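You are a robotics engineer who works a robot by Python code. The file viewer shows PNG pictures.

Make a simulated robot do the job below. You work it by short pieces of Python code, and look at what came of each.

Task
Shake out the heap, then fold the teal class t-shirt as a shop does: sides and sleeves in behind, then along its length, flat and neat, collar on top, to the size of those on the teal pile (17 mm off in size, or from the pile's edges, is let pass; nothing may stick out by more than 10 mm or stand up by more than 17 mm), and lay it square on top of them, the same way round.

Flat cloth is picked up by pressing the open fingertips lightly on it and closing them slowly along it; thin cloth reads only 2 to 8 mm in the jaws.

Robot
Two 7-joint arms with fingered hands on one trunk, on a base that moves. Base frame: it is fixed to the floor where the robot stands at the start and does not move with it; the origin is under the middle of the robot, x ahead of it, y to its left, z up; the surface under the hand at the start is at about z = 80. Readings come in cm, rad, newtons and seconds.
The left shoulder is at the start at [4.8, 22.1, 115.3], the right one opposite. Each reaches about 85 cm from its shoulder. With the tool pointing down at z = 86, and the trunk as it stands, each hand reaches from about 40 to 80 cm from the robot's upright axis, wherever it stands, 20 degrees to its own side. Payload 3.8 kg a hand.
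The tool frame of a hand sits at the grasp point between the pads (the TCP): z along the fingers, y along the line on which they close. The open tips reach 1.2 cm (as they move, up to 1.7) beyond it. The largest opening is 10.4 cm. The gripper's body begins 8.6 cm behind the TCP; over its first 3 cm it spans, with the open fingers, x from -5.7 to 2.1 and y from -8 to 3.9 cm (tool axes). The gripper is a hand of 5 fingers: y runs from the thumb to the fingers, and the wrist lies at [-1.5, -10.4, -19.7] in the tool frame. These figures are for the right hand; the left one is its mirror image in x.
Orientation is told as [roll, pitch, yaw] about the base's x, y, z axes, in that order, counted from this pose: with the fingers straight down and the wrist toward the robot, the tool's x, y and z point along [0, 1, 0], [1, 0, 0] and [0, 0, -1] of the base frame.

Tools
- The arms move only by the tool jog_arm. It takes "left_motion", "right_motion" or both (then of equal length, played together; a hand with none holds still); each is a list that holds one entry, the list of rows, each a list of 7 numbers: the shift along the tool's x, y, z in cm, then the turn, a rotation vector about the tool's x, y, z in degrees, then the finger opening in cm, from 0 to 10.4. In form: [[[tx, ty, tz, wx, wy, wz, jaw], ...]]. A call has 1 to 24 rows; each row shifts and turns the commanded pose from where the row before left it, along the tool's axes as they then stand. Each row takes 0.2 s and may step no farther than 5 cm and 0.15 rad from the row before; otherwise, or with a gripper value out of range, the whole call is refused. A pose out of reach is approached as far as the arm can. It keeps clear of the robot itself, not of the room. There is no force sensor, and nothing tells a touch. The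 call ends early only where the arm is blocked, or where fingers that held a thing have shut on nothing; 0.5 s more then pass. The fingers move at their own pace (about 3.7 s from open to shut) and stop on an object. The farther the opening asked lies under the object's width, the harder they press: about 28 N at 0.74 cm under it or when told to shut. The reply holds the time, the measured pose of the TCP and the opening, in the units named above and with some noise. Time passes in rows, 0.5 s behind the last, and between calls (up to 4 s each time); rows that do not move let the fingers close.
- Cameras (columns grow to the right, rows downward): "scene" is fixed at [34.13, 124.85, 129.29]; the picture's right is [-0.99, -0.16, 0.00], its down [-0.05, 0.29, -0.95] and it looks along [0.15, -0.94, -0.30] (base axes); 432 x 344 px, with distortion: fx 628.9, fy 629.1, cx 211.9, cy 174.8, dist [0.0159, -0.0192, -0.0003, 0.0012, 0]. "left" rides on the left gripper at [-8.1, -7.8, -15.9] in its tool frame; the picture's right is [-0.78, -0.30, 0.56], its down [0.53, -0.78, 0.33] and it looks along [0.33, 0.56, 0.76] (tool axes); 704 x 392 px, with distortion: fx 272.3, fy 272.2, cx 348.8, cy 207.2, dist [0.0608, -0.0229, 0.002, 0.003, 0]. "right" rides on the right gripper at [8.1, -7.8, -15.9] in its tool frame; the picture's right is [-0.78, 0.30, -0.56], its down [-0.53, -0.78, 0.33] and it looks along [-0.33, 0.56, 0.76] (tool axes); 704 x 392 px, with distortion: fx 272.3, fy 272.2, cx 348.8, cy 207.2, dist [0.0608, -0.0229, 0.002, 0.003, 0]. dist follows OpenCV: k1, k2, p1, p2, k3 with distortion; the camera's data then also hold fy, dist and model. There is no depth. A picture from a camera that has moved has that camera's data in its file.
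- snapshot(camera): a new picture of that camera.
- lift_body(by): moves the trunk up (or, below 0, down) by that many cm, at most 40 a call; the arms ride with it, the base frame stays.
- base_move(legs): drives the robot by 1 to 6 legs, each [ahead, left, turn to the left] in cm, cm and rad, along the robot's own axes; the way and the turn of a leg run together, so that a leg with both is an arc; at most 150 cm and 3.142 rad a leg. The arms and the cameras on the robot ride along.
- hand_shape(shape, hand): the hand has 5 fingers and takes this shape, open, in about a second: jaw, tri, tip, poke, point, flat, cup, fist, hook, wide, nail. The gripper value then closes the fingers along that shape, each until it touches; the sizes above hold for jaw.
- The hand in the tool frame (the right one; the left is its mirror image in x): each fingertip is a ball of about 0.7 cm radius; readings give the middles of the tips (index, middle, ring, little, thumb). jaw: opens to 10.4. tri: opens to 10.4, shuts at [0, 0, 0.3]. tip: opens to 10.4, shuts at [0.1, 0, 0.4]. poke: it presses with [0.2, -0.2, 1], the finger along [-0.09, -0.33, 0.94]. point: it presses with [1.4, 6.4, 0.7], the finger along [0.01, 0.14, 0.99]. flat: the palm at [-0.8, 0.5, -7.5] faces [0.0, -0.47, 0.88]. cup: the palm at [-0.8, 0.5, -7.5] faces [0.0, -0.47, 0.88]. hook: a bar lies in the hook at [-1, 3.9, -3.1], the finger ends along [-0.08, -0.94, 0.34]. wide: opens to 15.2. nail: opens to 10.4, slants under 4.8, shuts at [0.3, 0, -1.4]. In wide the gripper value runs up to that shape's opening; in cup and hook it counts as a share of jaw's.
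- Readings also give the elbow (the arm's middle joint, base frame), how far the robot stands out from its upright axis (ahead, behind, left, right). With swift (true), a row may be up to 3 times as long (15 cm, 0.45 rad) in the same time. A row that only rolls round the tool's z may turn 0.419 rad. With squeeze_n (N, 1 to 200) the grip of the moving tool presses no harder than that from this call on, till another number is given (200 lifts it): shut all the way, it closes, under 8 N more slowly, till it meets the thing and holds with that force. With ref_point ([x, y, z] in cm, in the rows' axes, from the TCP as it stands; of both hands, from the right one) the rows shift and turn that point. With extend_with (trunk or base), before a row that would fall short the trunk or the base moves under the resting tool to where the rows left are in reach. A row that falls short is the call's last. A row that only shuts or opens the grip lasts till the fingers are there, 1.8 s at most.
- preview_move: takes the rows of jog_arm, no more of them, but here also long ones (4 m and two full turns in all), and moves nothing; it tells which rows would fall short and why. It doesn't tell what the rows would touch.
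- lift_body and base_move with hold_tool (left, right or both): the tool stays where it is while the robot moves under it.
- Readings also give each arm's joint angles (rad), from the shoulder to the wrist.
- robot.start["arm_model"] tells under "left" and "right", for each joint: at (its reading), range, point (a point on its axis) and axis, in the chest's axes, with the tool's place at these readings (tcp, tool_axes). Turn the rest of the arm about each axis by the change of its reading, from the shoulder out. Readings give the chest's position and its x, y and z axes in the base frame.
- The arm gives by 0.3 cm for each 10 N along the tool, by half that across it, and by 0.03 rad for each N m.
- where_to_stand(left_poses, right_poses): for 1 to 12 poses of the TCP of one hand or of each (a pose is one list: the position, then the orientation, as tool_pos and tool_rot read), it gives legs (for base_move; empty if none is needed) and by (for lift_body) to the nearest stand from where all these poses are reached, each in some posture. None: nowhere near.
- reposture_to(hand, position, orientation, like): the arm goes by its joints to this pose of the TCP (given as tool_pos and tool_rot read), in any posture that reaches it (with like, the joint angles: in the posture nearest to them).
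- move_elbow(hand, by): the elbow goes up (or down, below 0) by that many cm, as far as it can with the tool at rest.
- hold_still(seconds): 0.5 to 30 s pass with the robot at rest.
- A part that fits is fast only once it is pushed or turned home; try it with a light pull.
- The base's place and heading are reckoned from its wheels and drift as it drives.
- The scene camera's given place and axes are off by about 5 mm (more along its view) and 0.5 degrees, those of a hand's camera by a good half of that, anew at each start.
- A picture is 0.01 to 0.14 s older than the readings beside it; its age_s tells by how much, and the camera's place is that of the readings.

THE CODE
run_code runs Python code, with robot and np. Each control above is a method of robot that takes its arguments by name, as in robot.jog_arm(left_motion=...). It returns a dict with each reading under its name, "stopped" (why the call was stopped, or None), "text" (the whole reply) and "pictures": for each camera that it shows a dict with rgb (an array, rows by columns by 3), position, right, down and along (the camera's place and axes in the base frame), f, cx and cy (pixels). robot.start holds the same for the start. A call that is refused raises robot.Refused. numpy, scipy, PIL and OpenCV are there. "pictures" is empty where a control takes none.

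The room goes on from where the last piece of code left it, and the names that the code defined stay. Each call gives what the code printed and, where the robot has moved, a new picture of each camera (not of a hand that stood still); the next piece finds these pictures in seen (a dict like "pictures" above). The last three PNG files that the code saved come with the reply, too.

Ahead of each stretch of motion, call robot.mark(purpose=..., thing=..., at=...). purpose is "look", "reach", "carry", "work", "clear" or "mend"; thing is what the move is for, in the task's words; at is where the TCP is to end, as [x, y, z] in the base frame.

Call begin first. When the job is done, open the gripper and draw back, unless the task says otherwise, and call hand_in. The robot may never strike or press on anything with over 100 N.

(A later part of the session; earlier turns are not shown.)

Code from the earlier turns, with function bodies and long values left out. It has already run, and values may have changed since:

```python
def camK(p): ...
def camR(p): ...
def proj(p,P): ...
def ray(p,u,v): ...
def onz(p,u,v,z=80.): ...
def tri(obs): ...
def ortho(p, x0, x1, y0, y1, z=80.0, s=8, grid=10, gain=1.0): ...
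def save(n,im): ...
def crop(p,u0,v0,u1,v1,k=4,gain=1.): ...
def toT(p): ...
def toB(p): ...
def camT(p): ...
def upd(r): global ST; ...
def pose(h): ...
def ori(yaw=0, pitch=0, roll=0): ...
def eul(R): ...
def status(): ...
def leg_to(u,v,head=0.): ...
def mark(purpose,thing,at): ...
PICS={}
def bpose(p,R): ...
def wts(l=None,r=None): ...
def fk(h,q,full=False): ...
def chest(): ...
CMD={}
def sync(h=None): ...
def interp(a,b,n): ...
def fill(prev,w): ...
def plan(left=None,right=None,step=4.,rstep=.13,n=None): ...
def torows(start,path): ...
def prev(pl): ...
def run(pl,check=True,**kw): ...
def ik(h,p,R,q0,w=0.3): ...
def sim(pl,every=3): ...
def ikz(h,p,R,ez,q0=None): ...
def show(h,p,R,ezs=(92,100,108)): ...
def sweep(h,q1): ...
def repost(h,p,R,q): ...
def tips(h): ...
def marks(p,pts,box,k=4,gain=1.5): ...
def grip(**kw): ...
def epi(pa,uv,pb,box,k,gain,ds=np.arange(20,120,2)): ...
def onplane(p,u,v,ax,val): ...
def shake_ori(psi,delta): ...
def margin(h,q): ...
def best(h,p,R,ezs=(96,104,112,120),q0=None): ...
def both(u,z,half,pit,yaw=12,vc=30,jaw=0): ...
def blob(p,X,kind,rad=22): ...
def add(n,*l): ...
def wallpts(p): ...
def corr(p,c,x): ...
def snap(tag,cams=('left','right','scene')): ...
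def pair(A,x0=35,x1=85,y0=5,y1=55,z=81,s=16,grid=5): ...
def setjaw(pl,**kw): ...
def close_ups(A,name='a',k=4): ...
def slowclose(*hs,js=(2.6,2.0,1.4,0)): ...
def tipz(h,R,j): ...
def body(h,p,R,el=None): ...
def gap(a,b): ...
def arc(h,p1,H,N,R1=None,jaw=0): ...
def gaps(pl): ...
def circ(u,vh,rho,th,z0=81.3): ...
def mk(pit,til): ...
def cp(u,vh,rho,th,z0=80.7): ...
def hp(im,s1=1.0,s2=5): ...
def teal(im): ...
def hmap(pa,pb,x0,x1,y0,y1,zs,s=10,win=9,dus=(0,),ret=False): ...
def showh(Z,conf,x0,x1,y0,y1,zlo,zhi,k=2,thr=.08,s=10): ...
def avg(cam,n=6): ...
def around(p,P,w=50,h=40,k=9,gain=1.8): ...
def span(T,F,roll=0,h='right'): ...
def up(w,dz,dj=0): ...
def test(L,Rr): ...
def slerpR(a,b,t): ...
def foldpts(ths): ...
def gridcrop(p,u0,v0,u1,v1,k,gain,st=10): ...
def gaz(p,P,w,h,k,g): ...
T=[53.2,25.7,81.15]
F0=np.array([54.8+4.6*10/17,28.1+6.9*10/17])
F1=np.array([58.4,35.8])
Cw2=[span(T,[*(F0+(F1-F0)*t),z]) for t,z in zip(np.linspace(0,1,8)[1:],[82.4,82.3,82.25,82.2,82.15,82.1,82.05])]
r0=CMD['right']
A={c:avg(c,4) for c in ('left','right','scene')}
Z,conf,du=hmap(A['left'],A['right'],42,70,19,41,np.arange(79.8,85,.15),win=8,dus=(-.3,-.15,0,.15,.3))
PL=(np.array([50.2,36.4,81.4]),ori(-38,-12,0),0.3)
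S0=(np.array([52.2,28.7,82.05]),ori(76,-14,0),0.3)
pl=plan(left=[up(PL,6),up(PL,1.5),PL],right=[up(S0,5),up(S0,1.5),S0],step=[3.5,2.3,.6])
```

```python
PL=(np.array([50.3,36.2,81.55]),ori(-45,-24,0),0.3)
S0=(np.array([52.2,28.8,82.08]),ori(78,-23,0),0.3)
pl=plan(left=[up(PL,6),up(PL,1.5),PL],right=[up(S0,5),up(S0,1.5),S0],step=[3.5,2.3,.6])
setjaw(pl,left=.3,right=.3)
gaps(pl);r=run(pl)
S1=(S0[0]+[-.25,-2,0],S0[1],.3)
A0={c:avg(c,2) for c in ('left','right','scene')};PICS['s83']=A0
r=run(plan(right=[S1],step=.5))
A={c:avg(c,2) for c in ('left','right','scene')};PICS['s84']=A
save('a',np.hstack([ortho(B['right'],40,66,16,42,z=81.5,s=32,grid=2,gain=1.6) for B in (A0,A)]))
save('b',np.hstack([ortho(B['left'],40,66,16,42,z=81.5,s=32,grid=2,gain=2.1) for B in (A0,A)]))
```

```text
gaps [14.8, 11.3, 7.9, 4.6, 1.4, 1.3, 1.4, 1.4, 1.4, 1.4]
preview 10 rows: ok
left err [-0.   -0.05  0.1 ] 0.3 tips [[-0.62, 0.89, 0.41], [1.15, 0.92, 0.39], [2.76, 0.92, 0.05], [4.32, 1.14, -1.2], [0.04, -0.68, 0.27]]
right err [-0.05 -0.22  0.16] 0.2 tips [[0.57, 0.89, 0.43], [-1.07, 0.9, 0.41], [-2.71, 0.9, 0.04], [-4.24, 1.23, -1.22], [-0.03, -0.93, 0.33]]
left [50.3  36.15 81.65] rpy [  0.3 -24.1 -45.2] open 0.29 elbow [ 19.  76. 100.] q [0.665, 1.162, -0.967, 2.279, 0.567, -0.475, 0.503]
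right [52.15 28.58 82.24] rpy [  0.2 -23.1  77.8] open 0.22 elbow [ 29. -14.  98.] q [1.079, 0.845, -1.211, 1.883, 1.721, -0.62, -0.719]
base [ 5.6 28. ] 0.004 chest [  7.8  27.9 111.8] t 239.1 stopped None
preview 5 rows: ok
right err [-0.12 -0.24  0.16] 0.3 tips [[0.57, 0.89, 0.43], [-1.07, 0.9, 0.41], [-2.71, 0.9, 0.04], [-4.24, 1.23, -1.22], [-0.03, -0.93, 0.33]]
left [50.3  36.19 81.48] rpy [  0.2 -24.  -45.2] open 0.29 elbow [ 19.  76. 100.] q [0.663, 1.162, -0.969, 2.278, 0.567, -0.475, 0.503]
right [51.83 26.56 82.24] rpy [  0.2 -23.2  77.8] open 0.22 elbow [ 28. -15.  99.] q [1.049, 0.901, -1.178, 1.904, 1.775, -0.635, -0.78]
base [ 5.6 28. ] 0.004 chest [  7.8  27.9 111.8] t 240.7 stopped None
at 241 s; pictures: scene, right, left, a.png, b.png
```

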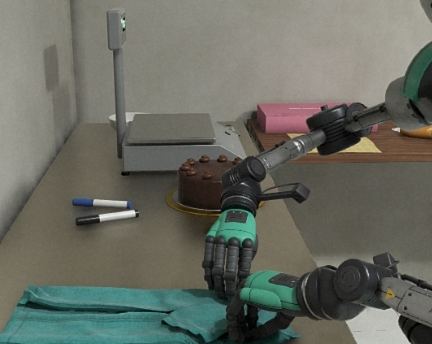

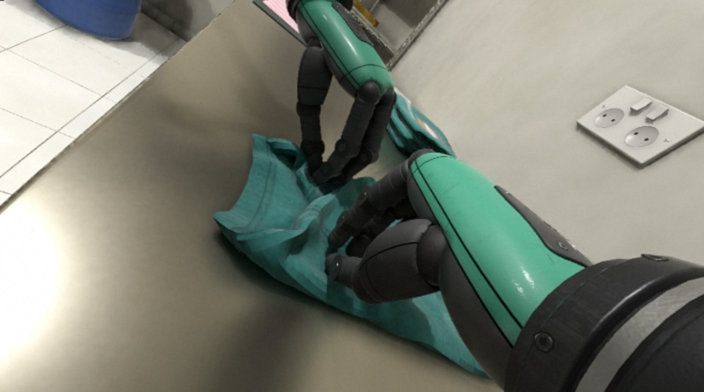

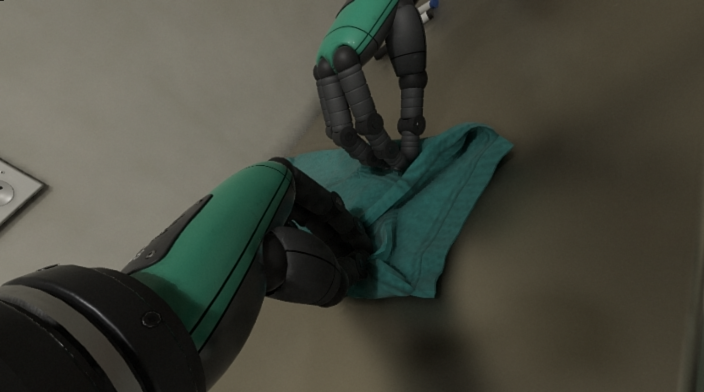

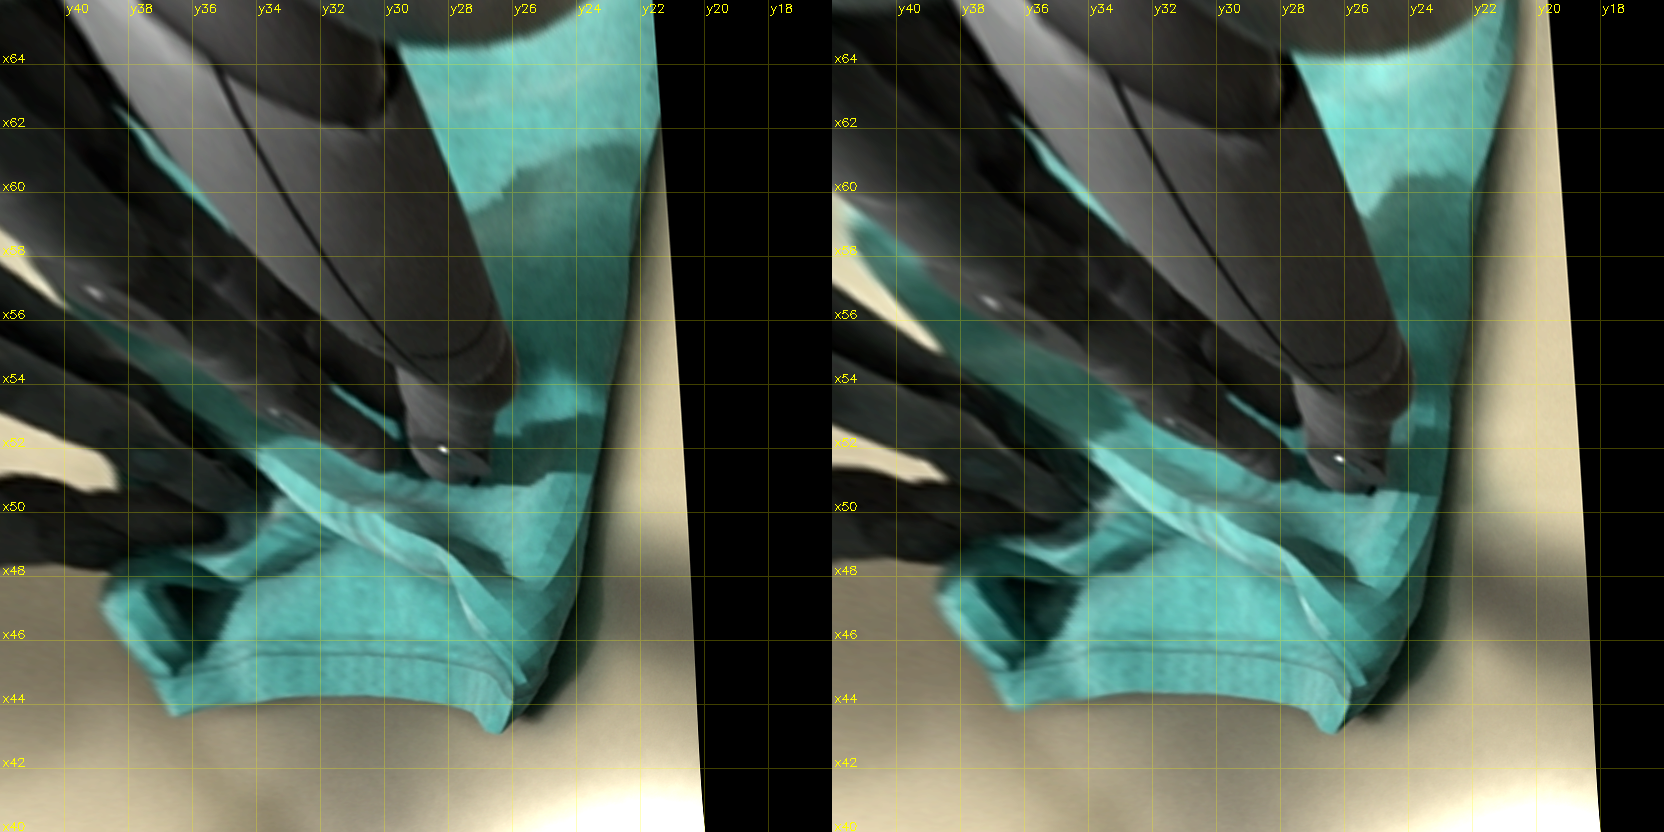

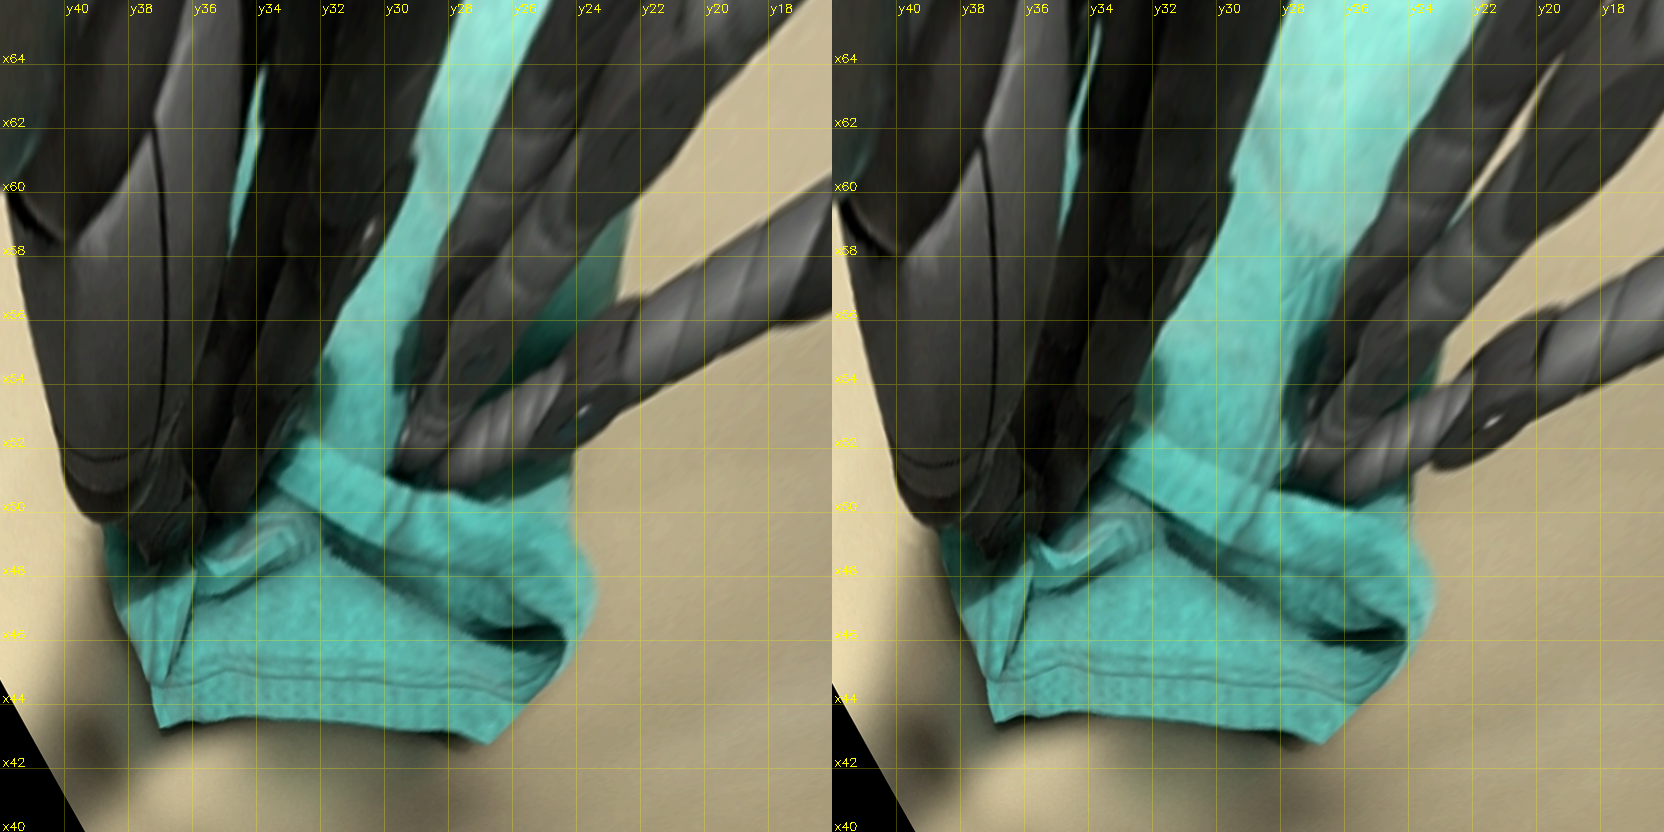

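```python
S2=(np.array([52.4,29.0,81.55]),ori(80,-21,0),0.3)
mark('mend','right side fold of the teal t-shirt',S2[0]+[-.4,-3.5,0])
pl=plan(right=[up(CMD['right'],1.6),up(S2,1.9),S2],step=[.9,1.3,.65])
gaps(pl);r=run(pl)
A0={c:avg(c,2) for c in ('left','right')};PICS['s85']=A0
r=run(plan(right=[(S2[0]+[-.25,-2,0],None,None)],step=.5))
A={c:avg(c,2) for c in ('left','right','scene')};PICS['s86']=A
save('a',np.hstack([ortho(B['right'],40,66,16,42,z=81.5,s=32,grid=2,gain=1.6) for B in (A0,A)]))
save('b',np.hstack([ortho(B['left'],40,66,16,42,z=81.5,s=32,grid=2,gain=2.1) for B in (A0,A)]))
save('c',np.vstack([crop(PICS['s83']['scene'],0,270,320,344,6,1.6),crop(A['scene'],0,270,320,344,6,1.6)]))
```

```text
gaps [3.4, 3.7, 2.6, 1.5, 1.2, 1.1, 1.0]
preview 7 rows: ok
right err [-0.11 -0.26  0.3 ] 0.4 tips [[0.57, 0.89, 0.43], [-1.07, 0.9, 0.41], [-2.71, 0.9, 0.04], [-4.24, 1.23, -1.22], [-0.03, -0.93, 0.33]]
left [50.29 36.2  81.55] rpy [  0.3 -24.  -45.2] open 0.14 elbow [ 19.  76. 100.] q [0.665, 1.162, -0.967, 2.278, 0.567, -0.475, 0.501]
right [52.29 28.74 81.85] rpy [  0.1 -21.4  79.9] open 0.24 elbow [ 30. -13.  98.] q [1.082, 0.812, -1.199, 1.848, 1.719, -0.681, -0.742]
base [ 5.6 28. ] 0.003 chest [  7.7  27.9 111.8] t 242.6 stopped None
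preview 5 rows: ok
right err [-0.12 -0.23  0.2 ] 0.4 tips [[0.57, 0.89, 0.43], [-1.07, 0.9, 0.41], [-2.71, 0.9, 0.04], [-4.24, 1.23, -1.22], [-0.03, -0.93, 0.33]]
left [50.29 36.2  81.54] rpy [  0.2 -24.  -45.2] open 0.14 elbow [ 19.  76. 100.] q [0.663, 1.162, -0.967, 2.278, 0.567, -0.475, 0.503]
right [52.03 26.77 81.75] rpy [  0.1 -21.4  79.9] open 0.36 elbow [ 29. -15.  98.] q [1.052, 0.866, -1.168, 1.868, 1.77, -0.693, -0.801]
base [ 5.6 28. ] 0.004 chest [  7.8  27.9 111.8] t 244.0 stopped None
at 244 s; pictures: scene, right, a.png, b.png, c.png
```

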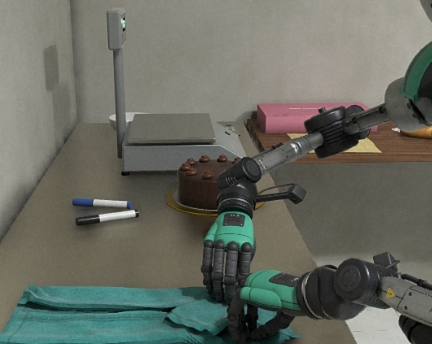

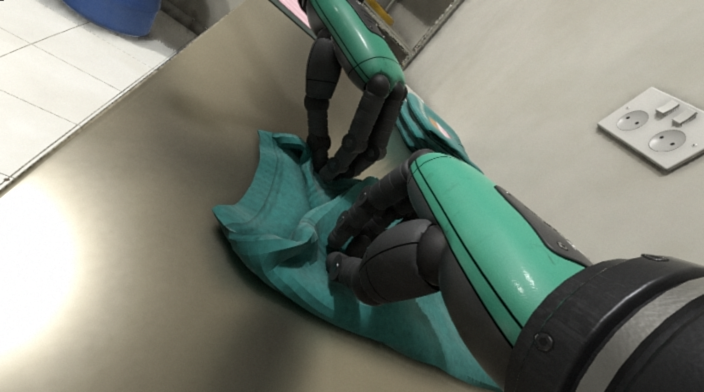

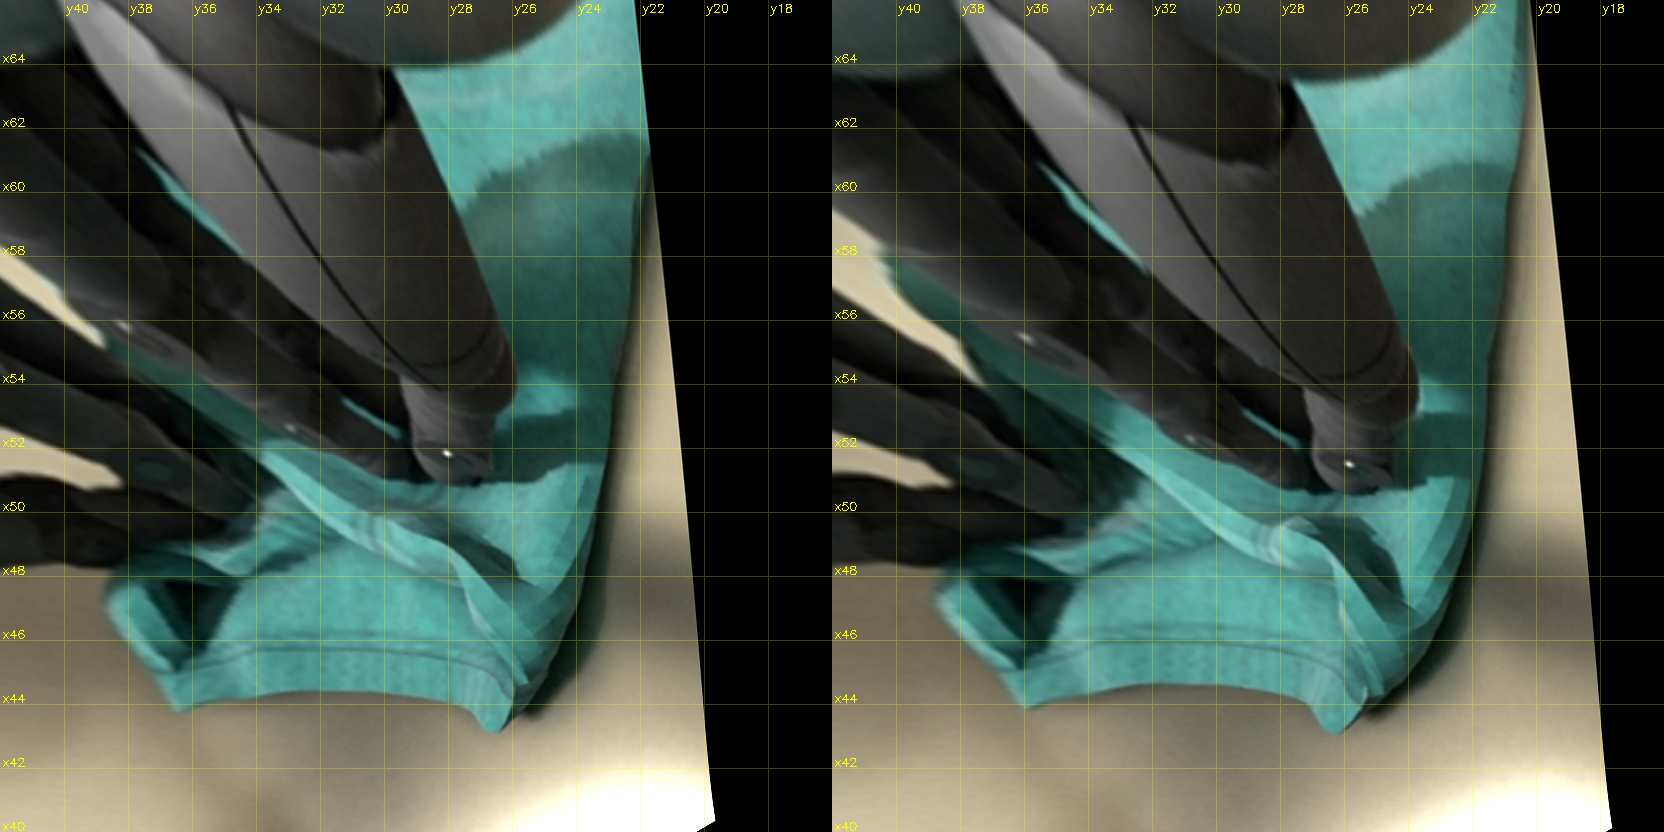

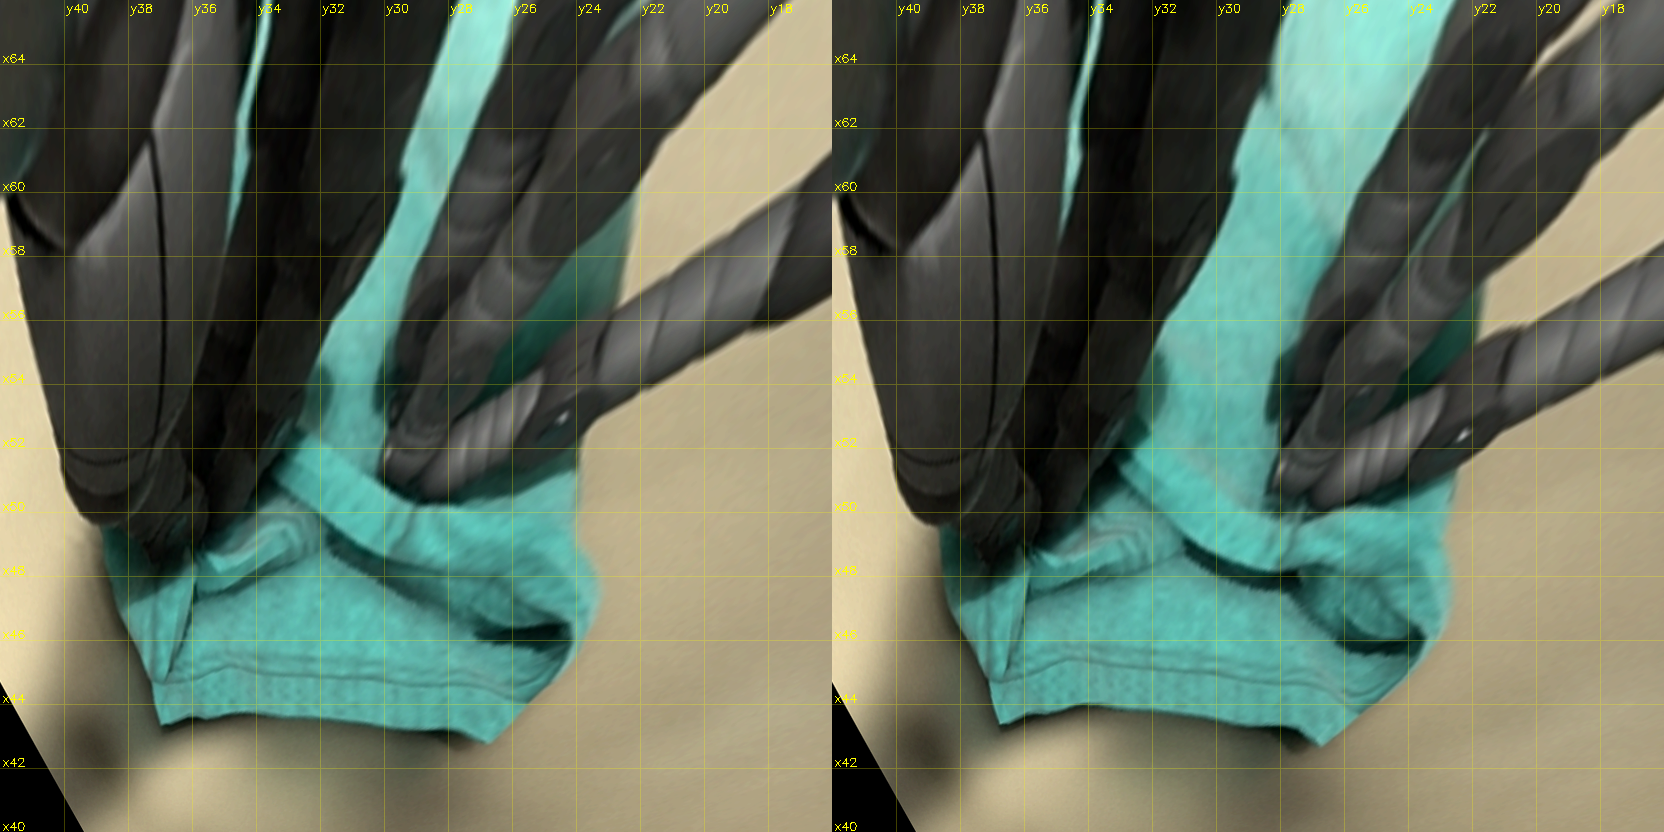

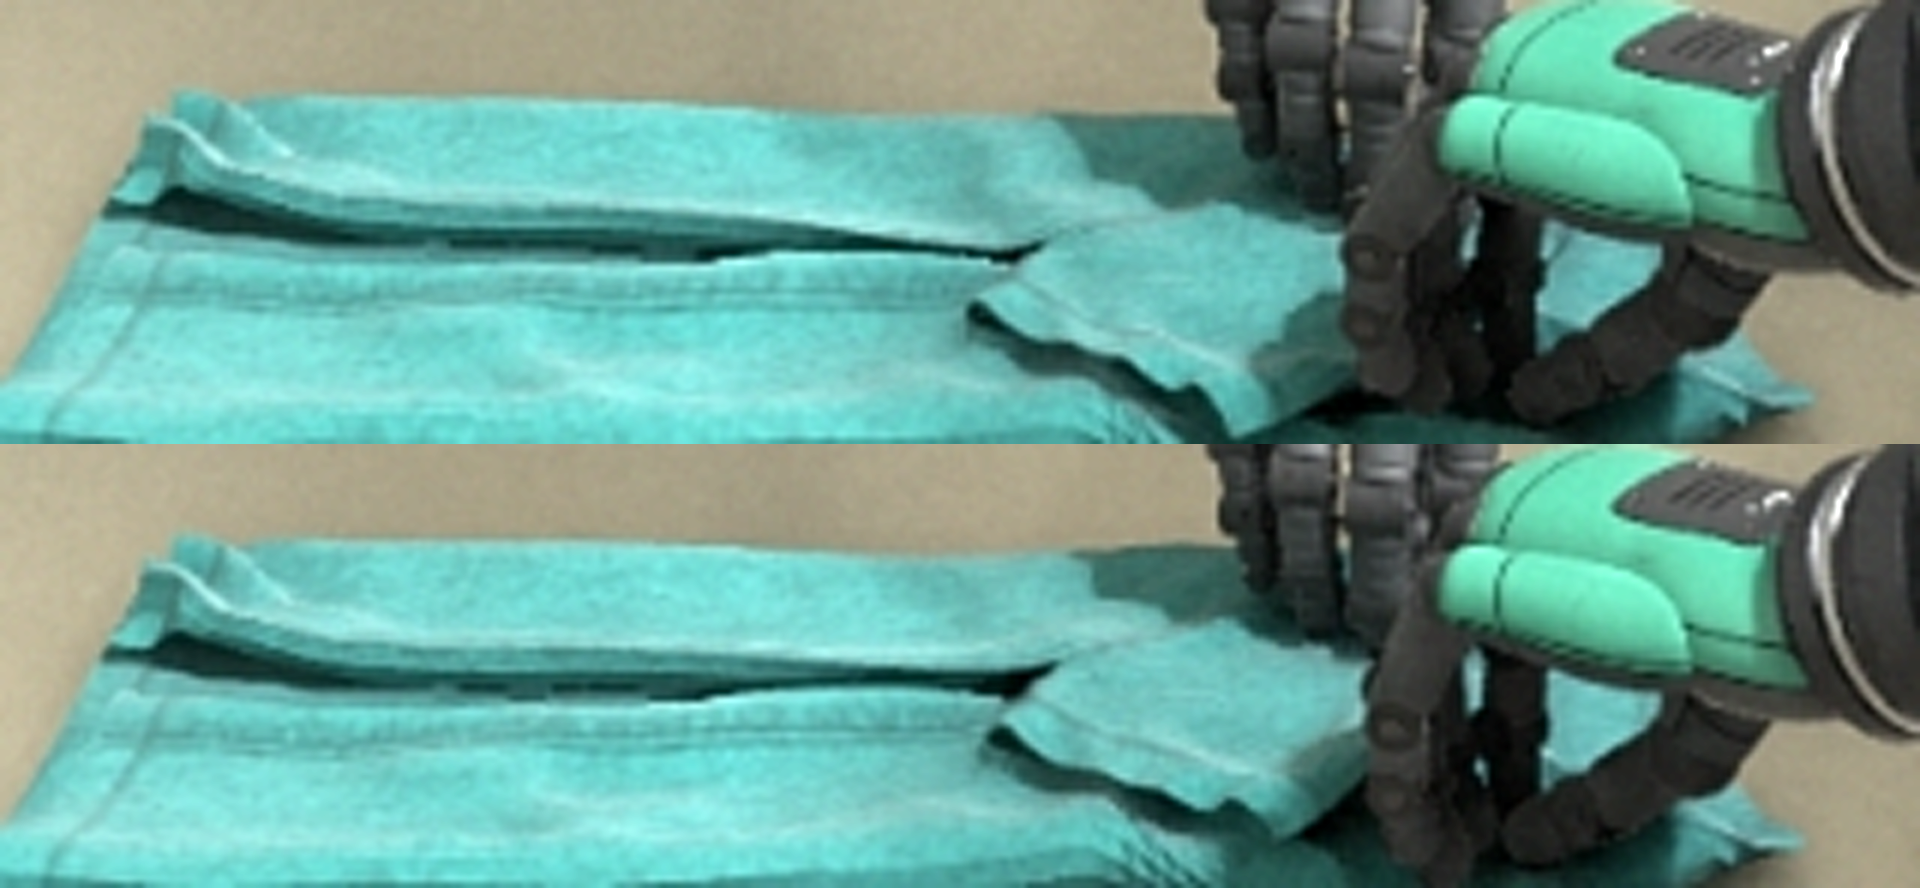

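```python
e=S2[0]+[-.8,-3.5,0]
pl=plan(right=[(e,None,None),(e+[0,-.15,.7],None,None),(e+[0,-.15,2.5],None,None)],step=[.5,.15,.9])
r=run(pl)
mark('reach','collar end of the teal t-shirt',[50,22,92])
pl=plan(left=[up(CMD['left'],2),([55,43,96],ori(-36,-2,0),3.4)],right=[up(CMD['right'],1),([54,16,96],ori(36,-2,0),3.4)],step=[1,2.5])
r=run(pl)
A={c:avg(c,4) for c in ('left','right','scene')};PICS['s87']=A
save('a',pair(A,38,92,12,44,z=81.7,s=24))
Z,conf,du=hmap(A['left'],A['right'],42,76,19,41,np.arange(79.8,85,.15),win=8,dus=(-.3,-.15,0,.15,.3));print(du)
save('b',showh(Z,conf,42,76,19,41,80.5,84.5,k=4));save('c',crop(A['scene'],0,240,320,344,6,1.6))
```

```text
preview 11 rows: ok
right err [-0.11 -0.34  0.08] 0.4 tips [[0.58, 0.92, 0.44], [-1.07, 0.9, 0.41], [-2.71, 0.9, 0.04], [-4.24, 1.13, -1.2], [0.0, -1.04, 0.23]]
left [50.3  36.2  81.54] rpy [  0.2 -24.  -45.2] open 0.14 elbow [ 19.  76. 100.] q [0.663, 1.162, -0.967, 2.278, 0.567, -0.475, 0.503]
right [51.49 25.01 84.13] rpy [  0.1 -21.4  79.9] open 0.38 elbow [ 28. -16. 100.] q [1.079, 0.937, -1.148, 1.929, 1.815, -0.717, -0.789]
base [ 5.6 28. ] 0.003 chest [  7.8  27.9 111.8] t 246.7 stopped None
preview 9 rows: ok
left err [ 0.06 -0.   -0.07] 0.2 tips [[-0.61, 2.35, 0.38], [1.11, 2.36, 0.39], [2.76, 2.44, 0.04], [4.29, 2.56, -1.16], [0.06, -2.55, 0.16]]
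right err [ 0.02 -0.41  0.11] 0.3 tips [[0.57, 2.41, 0.37], [-1.13, 2.33, 0.41], [-2.7, 2.54, -0.02], [-4.27, 2.63, -1.17], [-0.11, -2.49, 0.35]]
left [55.06 43.   95.93] rpy [ -0.2  -2.1 -35.9] open 3.6 elbow [ 27.  74. 105.] q [1.234, 1.061, -0.864, 2.121, 1.271, -1.255, 0.326]
right [54.02 15.59 96.11] rpy [ 0.3 -2.1 35.9] open 3.36 elbow [ 28. -19. 108.] q [1.484, 1.08, -1.141, 2.162, 1.286, -1.176, 0.459]
base [ 5.6 28. ] 0.004 chest [  7.7  27.9 111.9] t 249.0 stopped None
0.15
at 249 s; pictures: scene, right, left, a.png, b.png, c.png
```

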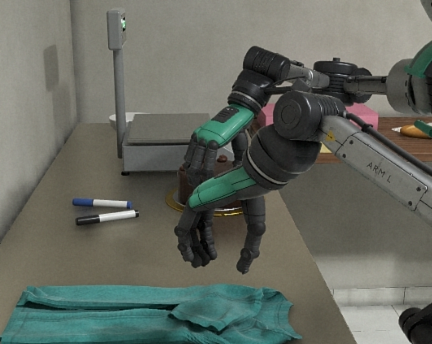

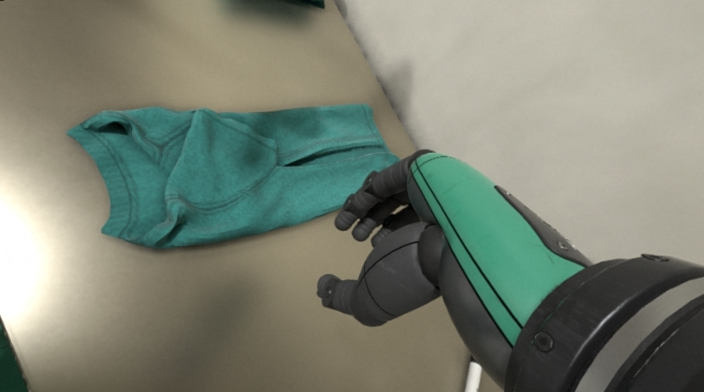

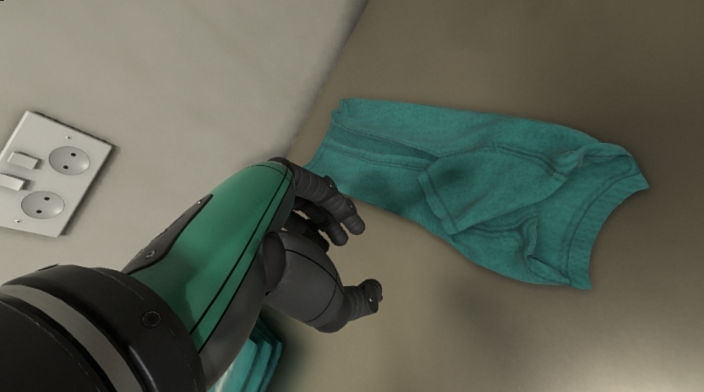

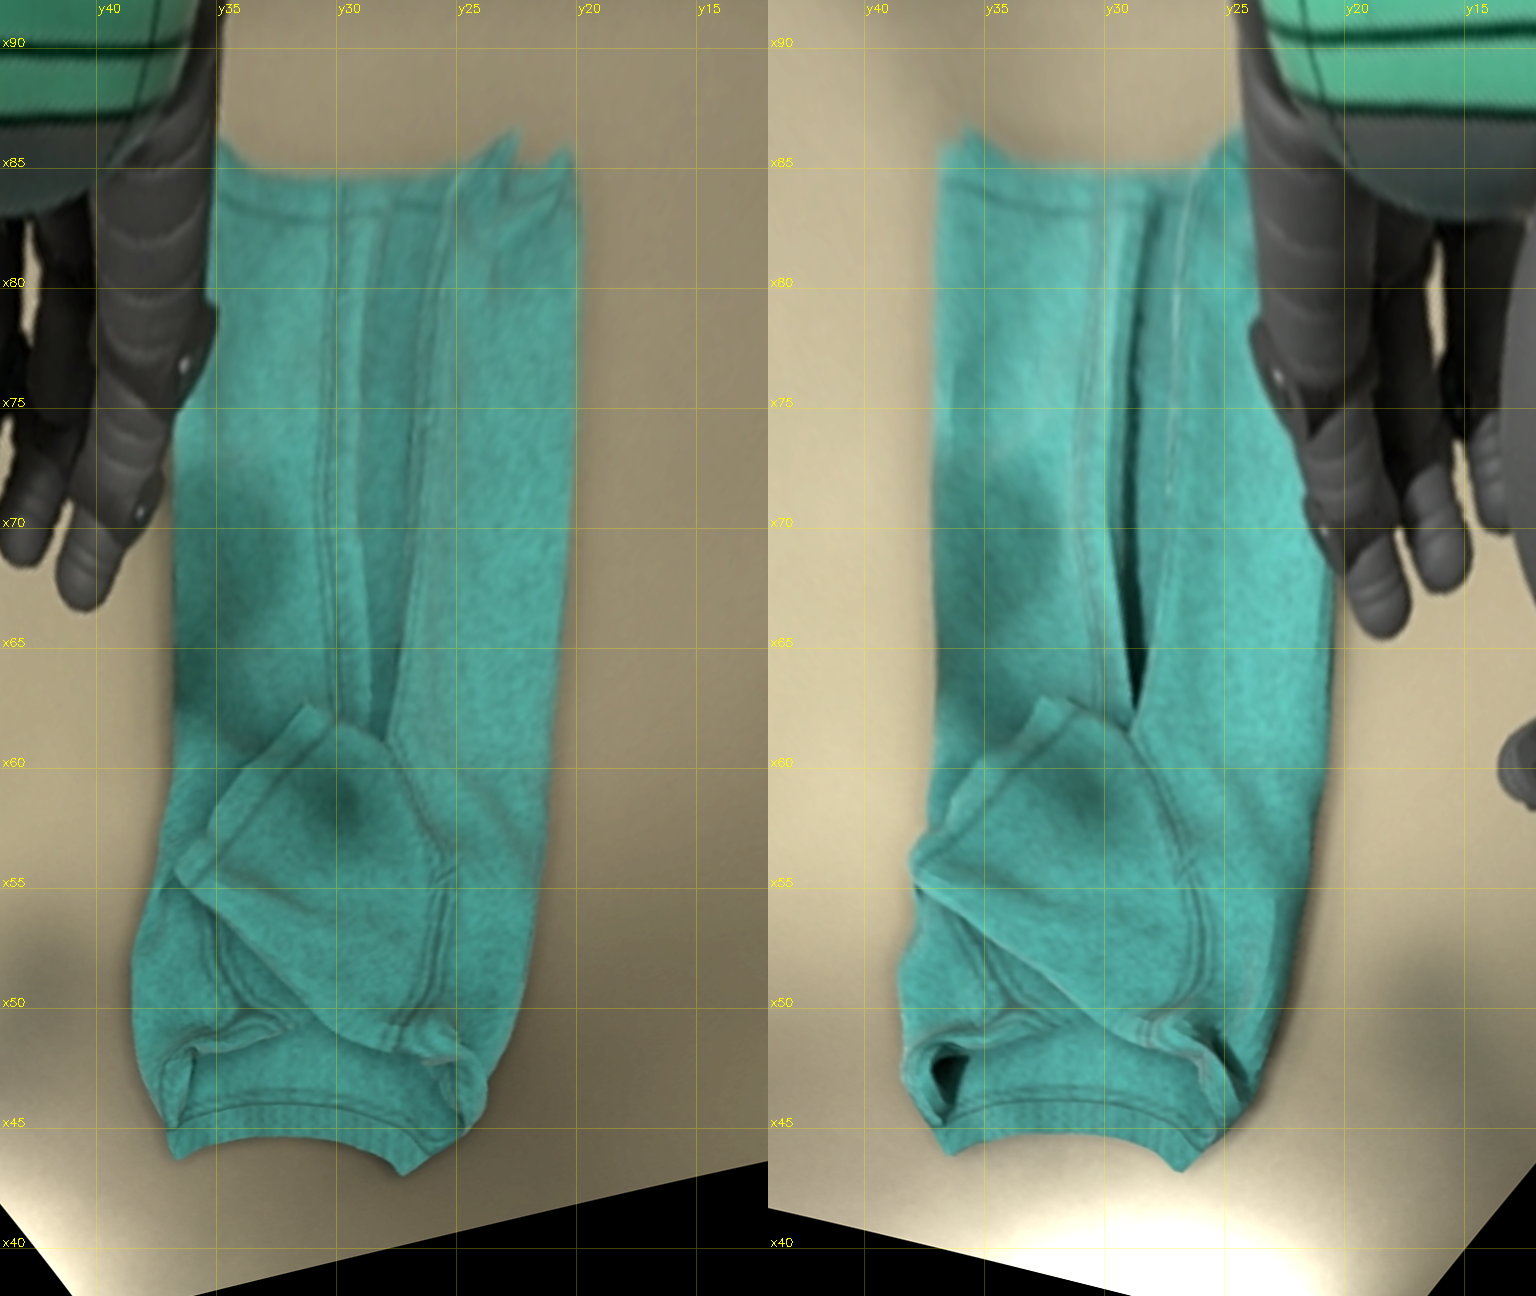

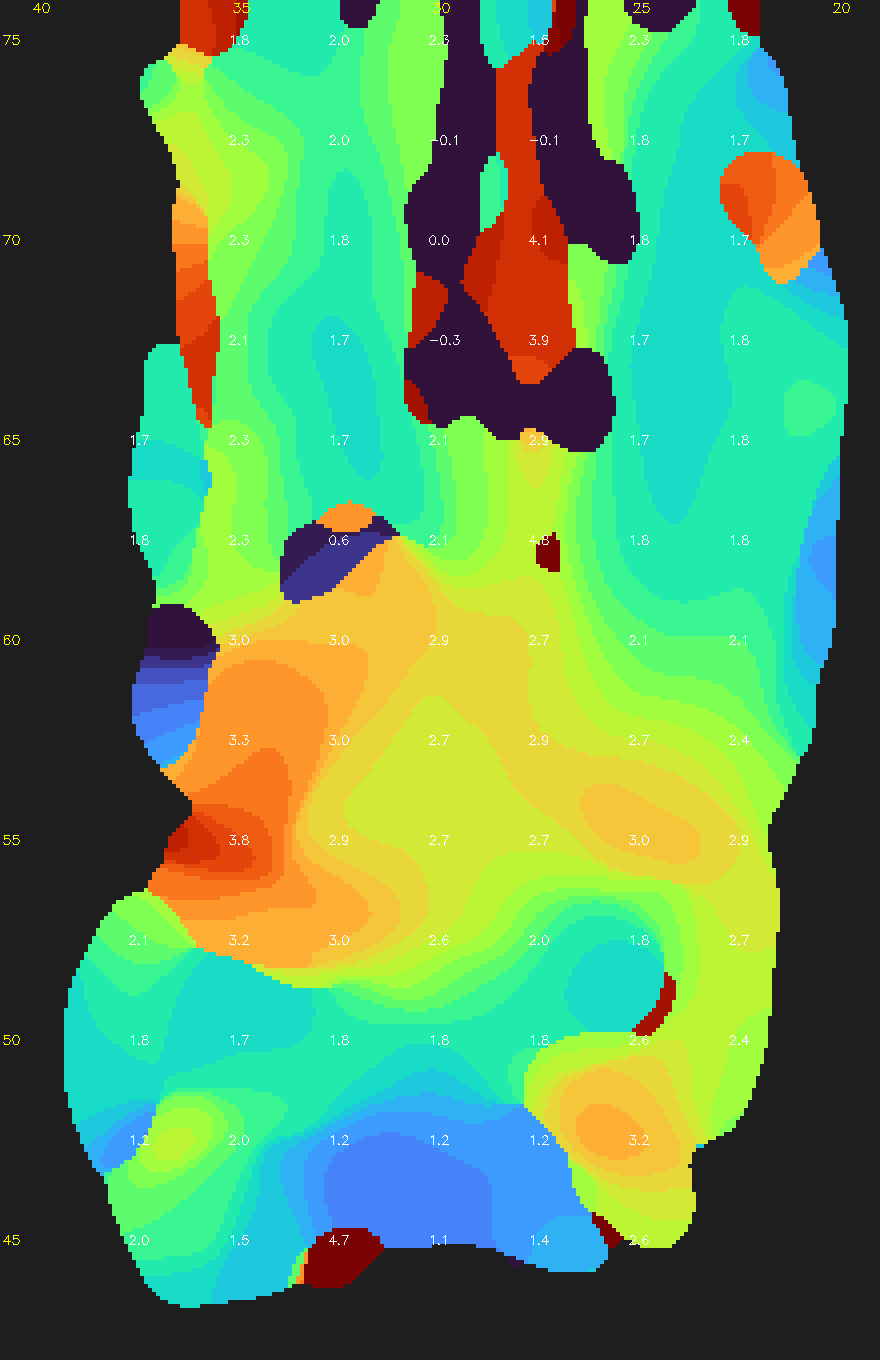

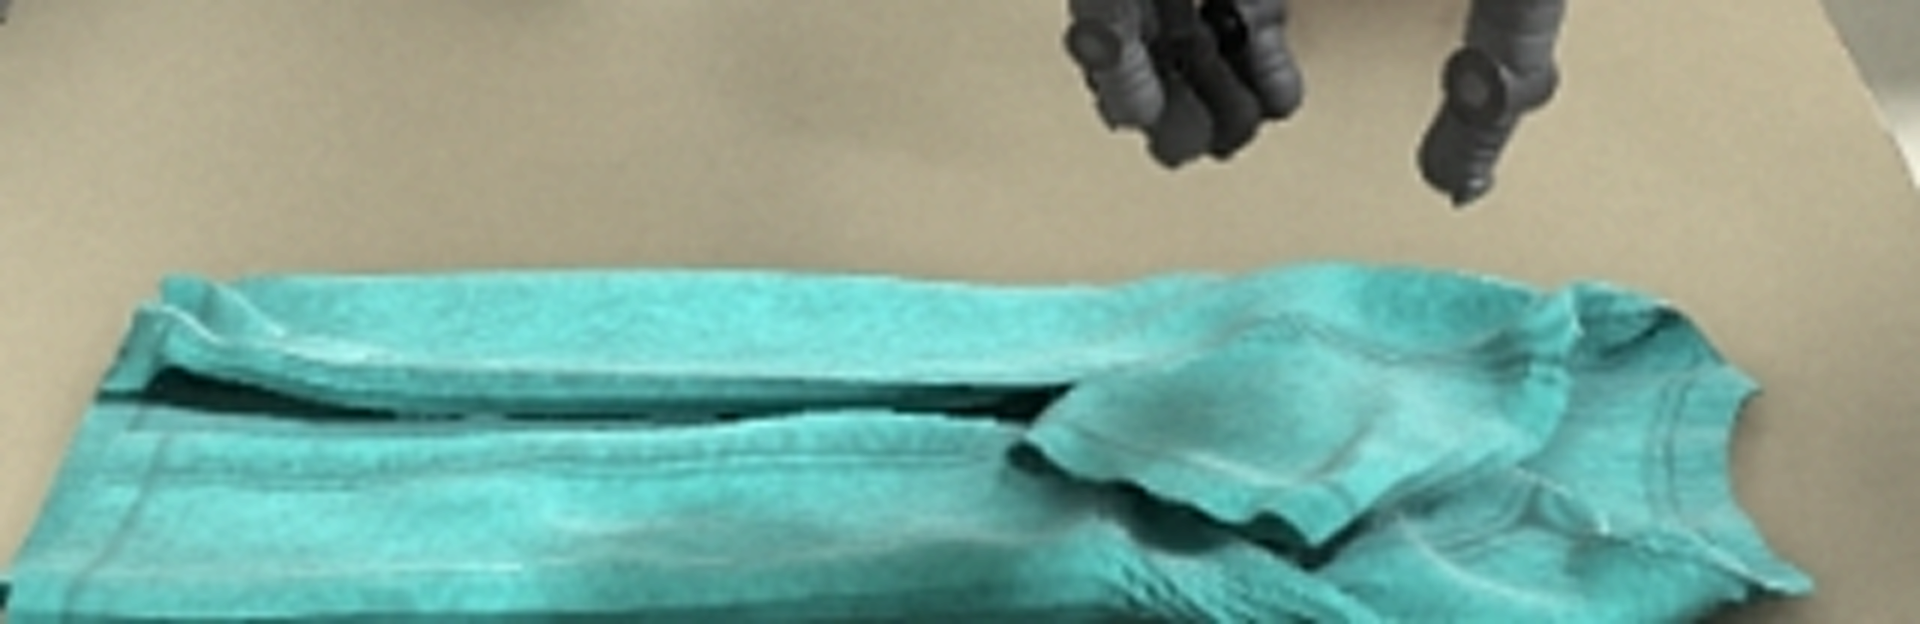

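```python
P0=np.array([[80,69.6,86.3]])
cand=[]
for t,A_ in PICS.items():
    for c in ('left','right'):
        if c in A_:
            p=A_[c]
            d=P0[0]-p['position']
            if d@p['along']<=0: continue
            C=np.array([[69.5,61,86],[69.5,78.3,86],[90.7,61,86],[90.7,78.3,86]])
            uv=proj(p,C)
            if (uv[:,0]>3).all() and (uv[:,0]<701).all() and (uv[:,1]>3).all() and (uv[:,1]<389).all() and ((C-p['position'])@p['along']/np.linalg.norm(C-p['position'],axis=1)>.5).all():
                im=ortho(p,70,89,62,77,z=86.3,s=4,grid=0);fr=teal(im).mean()
                cand.append((round(np.degrees(np.arcsin(-d[2]/np.linalg.norm(d)))),round(np.linalg.norm(d)),t,c,round(float(fr),2),p['position'].round(0).tolist()))
for x in sorted(cand,reverse=True): print(x)
```

```text
(40, 57, 's22', 'left', 0.44, [45.0, 45.0, 123.0])
(37, 55, 's51', 'left', 0.38, [46.0, 41.0, 119.0])
(37, 55, 's50', 'left', 0.38, [46.0, 41.0, 119.0])
(34, 62, 's1', 'left', 0.81, [28.0, 67.0, 121.0])
(30, 68, 'start', 'left', 0.95, [37.0, 29.0, 121.0])
(18, 48, 's32', 'right', 0.71, [43.0, 42.0, 101.0])
(17, 52, 's20', 'left', 0.51, [40.0, 40.0, 102.0])
(17, 52, 's19', 'left', 0.52, [40.0, 40.0, 102.0])
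(16, 55, 's36', 'right', 0.65, [41.0, 34.0, 102.0])
(14, 53, 's21', 'left', 0.55, [39.0, 40.0, 99.0])
(11, 60, 's40', 'right', 0.56, [40.0, 27.0, 98.0])
(10, 63, 's45', 'right', 0.5, [43.0, 19.0, 97.0])
(10, 63, 's44', 'right', 0.33, [43.0, 19.0, 97.0])
(10, 61, 's52', 'right', 0.6, [41.0, 24.0, 97.0])
(10, 60, 's53', 'right', 0.61, [43.0, 23.0, 97.0])
(10, 51, 's37', 'right', 0.33, [39.0, 41.0, 95.0])
(9, 62, 's38', 'right', 0.48, [39.0, 24.0, 96.0])
(7, 68, 's49', 'right', 0.49, [43.0, 13.0, 94.0])
(7, 66, 's83', 'right', 0.46, [41.0, 17.0, 94.0])
(7, 65, 's85', 'right', 0.45, [42.0, 17.0, 94.0])
(7, 64, 's46', 'right', 0.49, [43.0, 18.0, 94.0])
(6, 68, 's78', 'right', 0.15, [41.0, 14.0, 93.0])
(6, 67, 's86', 'right', 0.45, [42.0, 15.0, 94.0])
(6, 67, 's84', 'right', 0.44, [41.0, 15.0, 94.0])
(5, 68, 's77', 'right', 0.12, [41.0, 14.0, 93.0])
(5, 67, 's47', 'right', 0.13, [43.0, 14.0, 92.0])
(5, 64, 's39', 'right', 0.37, [41.0, 20.0, 92.0])
at 249 s; pictures: none, as the robot has not moved
```

```python
save('a',np.hstack([ortho(PICS[t]['left'],65,95,56,83,z=86.3,s=32,grid=2,gain=1.9) for t in ('s1','start')]))
save('b',np.hstack([around(PICS['s32']['right'],[80,69,84],90,60,5,1.9),around(PICS['s52']['right'],[80,69,84],90,75,4,1.9)[:600]]))
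save('c',np.hstack([around(PICS['start']['left'],[80,69,84],70,60,7,2.0),around(PICS['s1']['left'],[80,69,84],70,60,7,2.0)]))
```

```text
at 249 s; pictures: a.png, b.png, c.png
```

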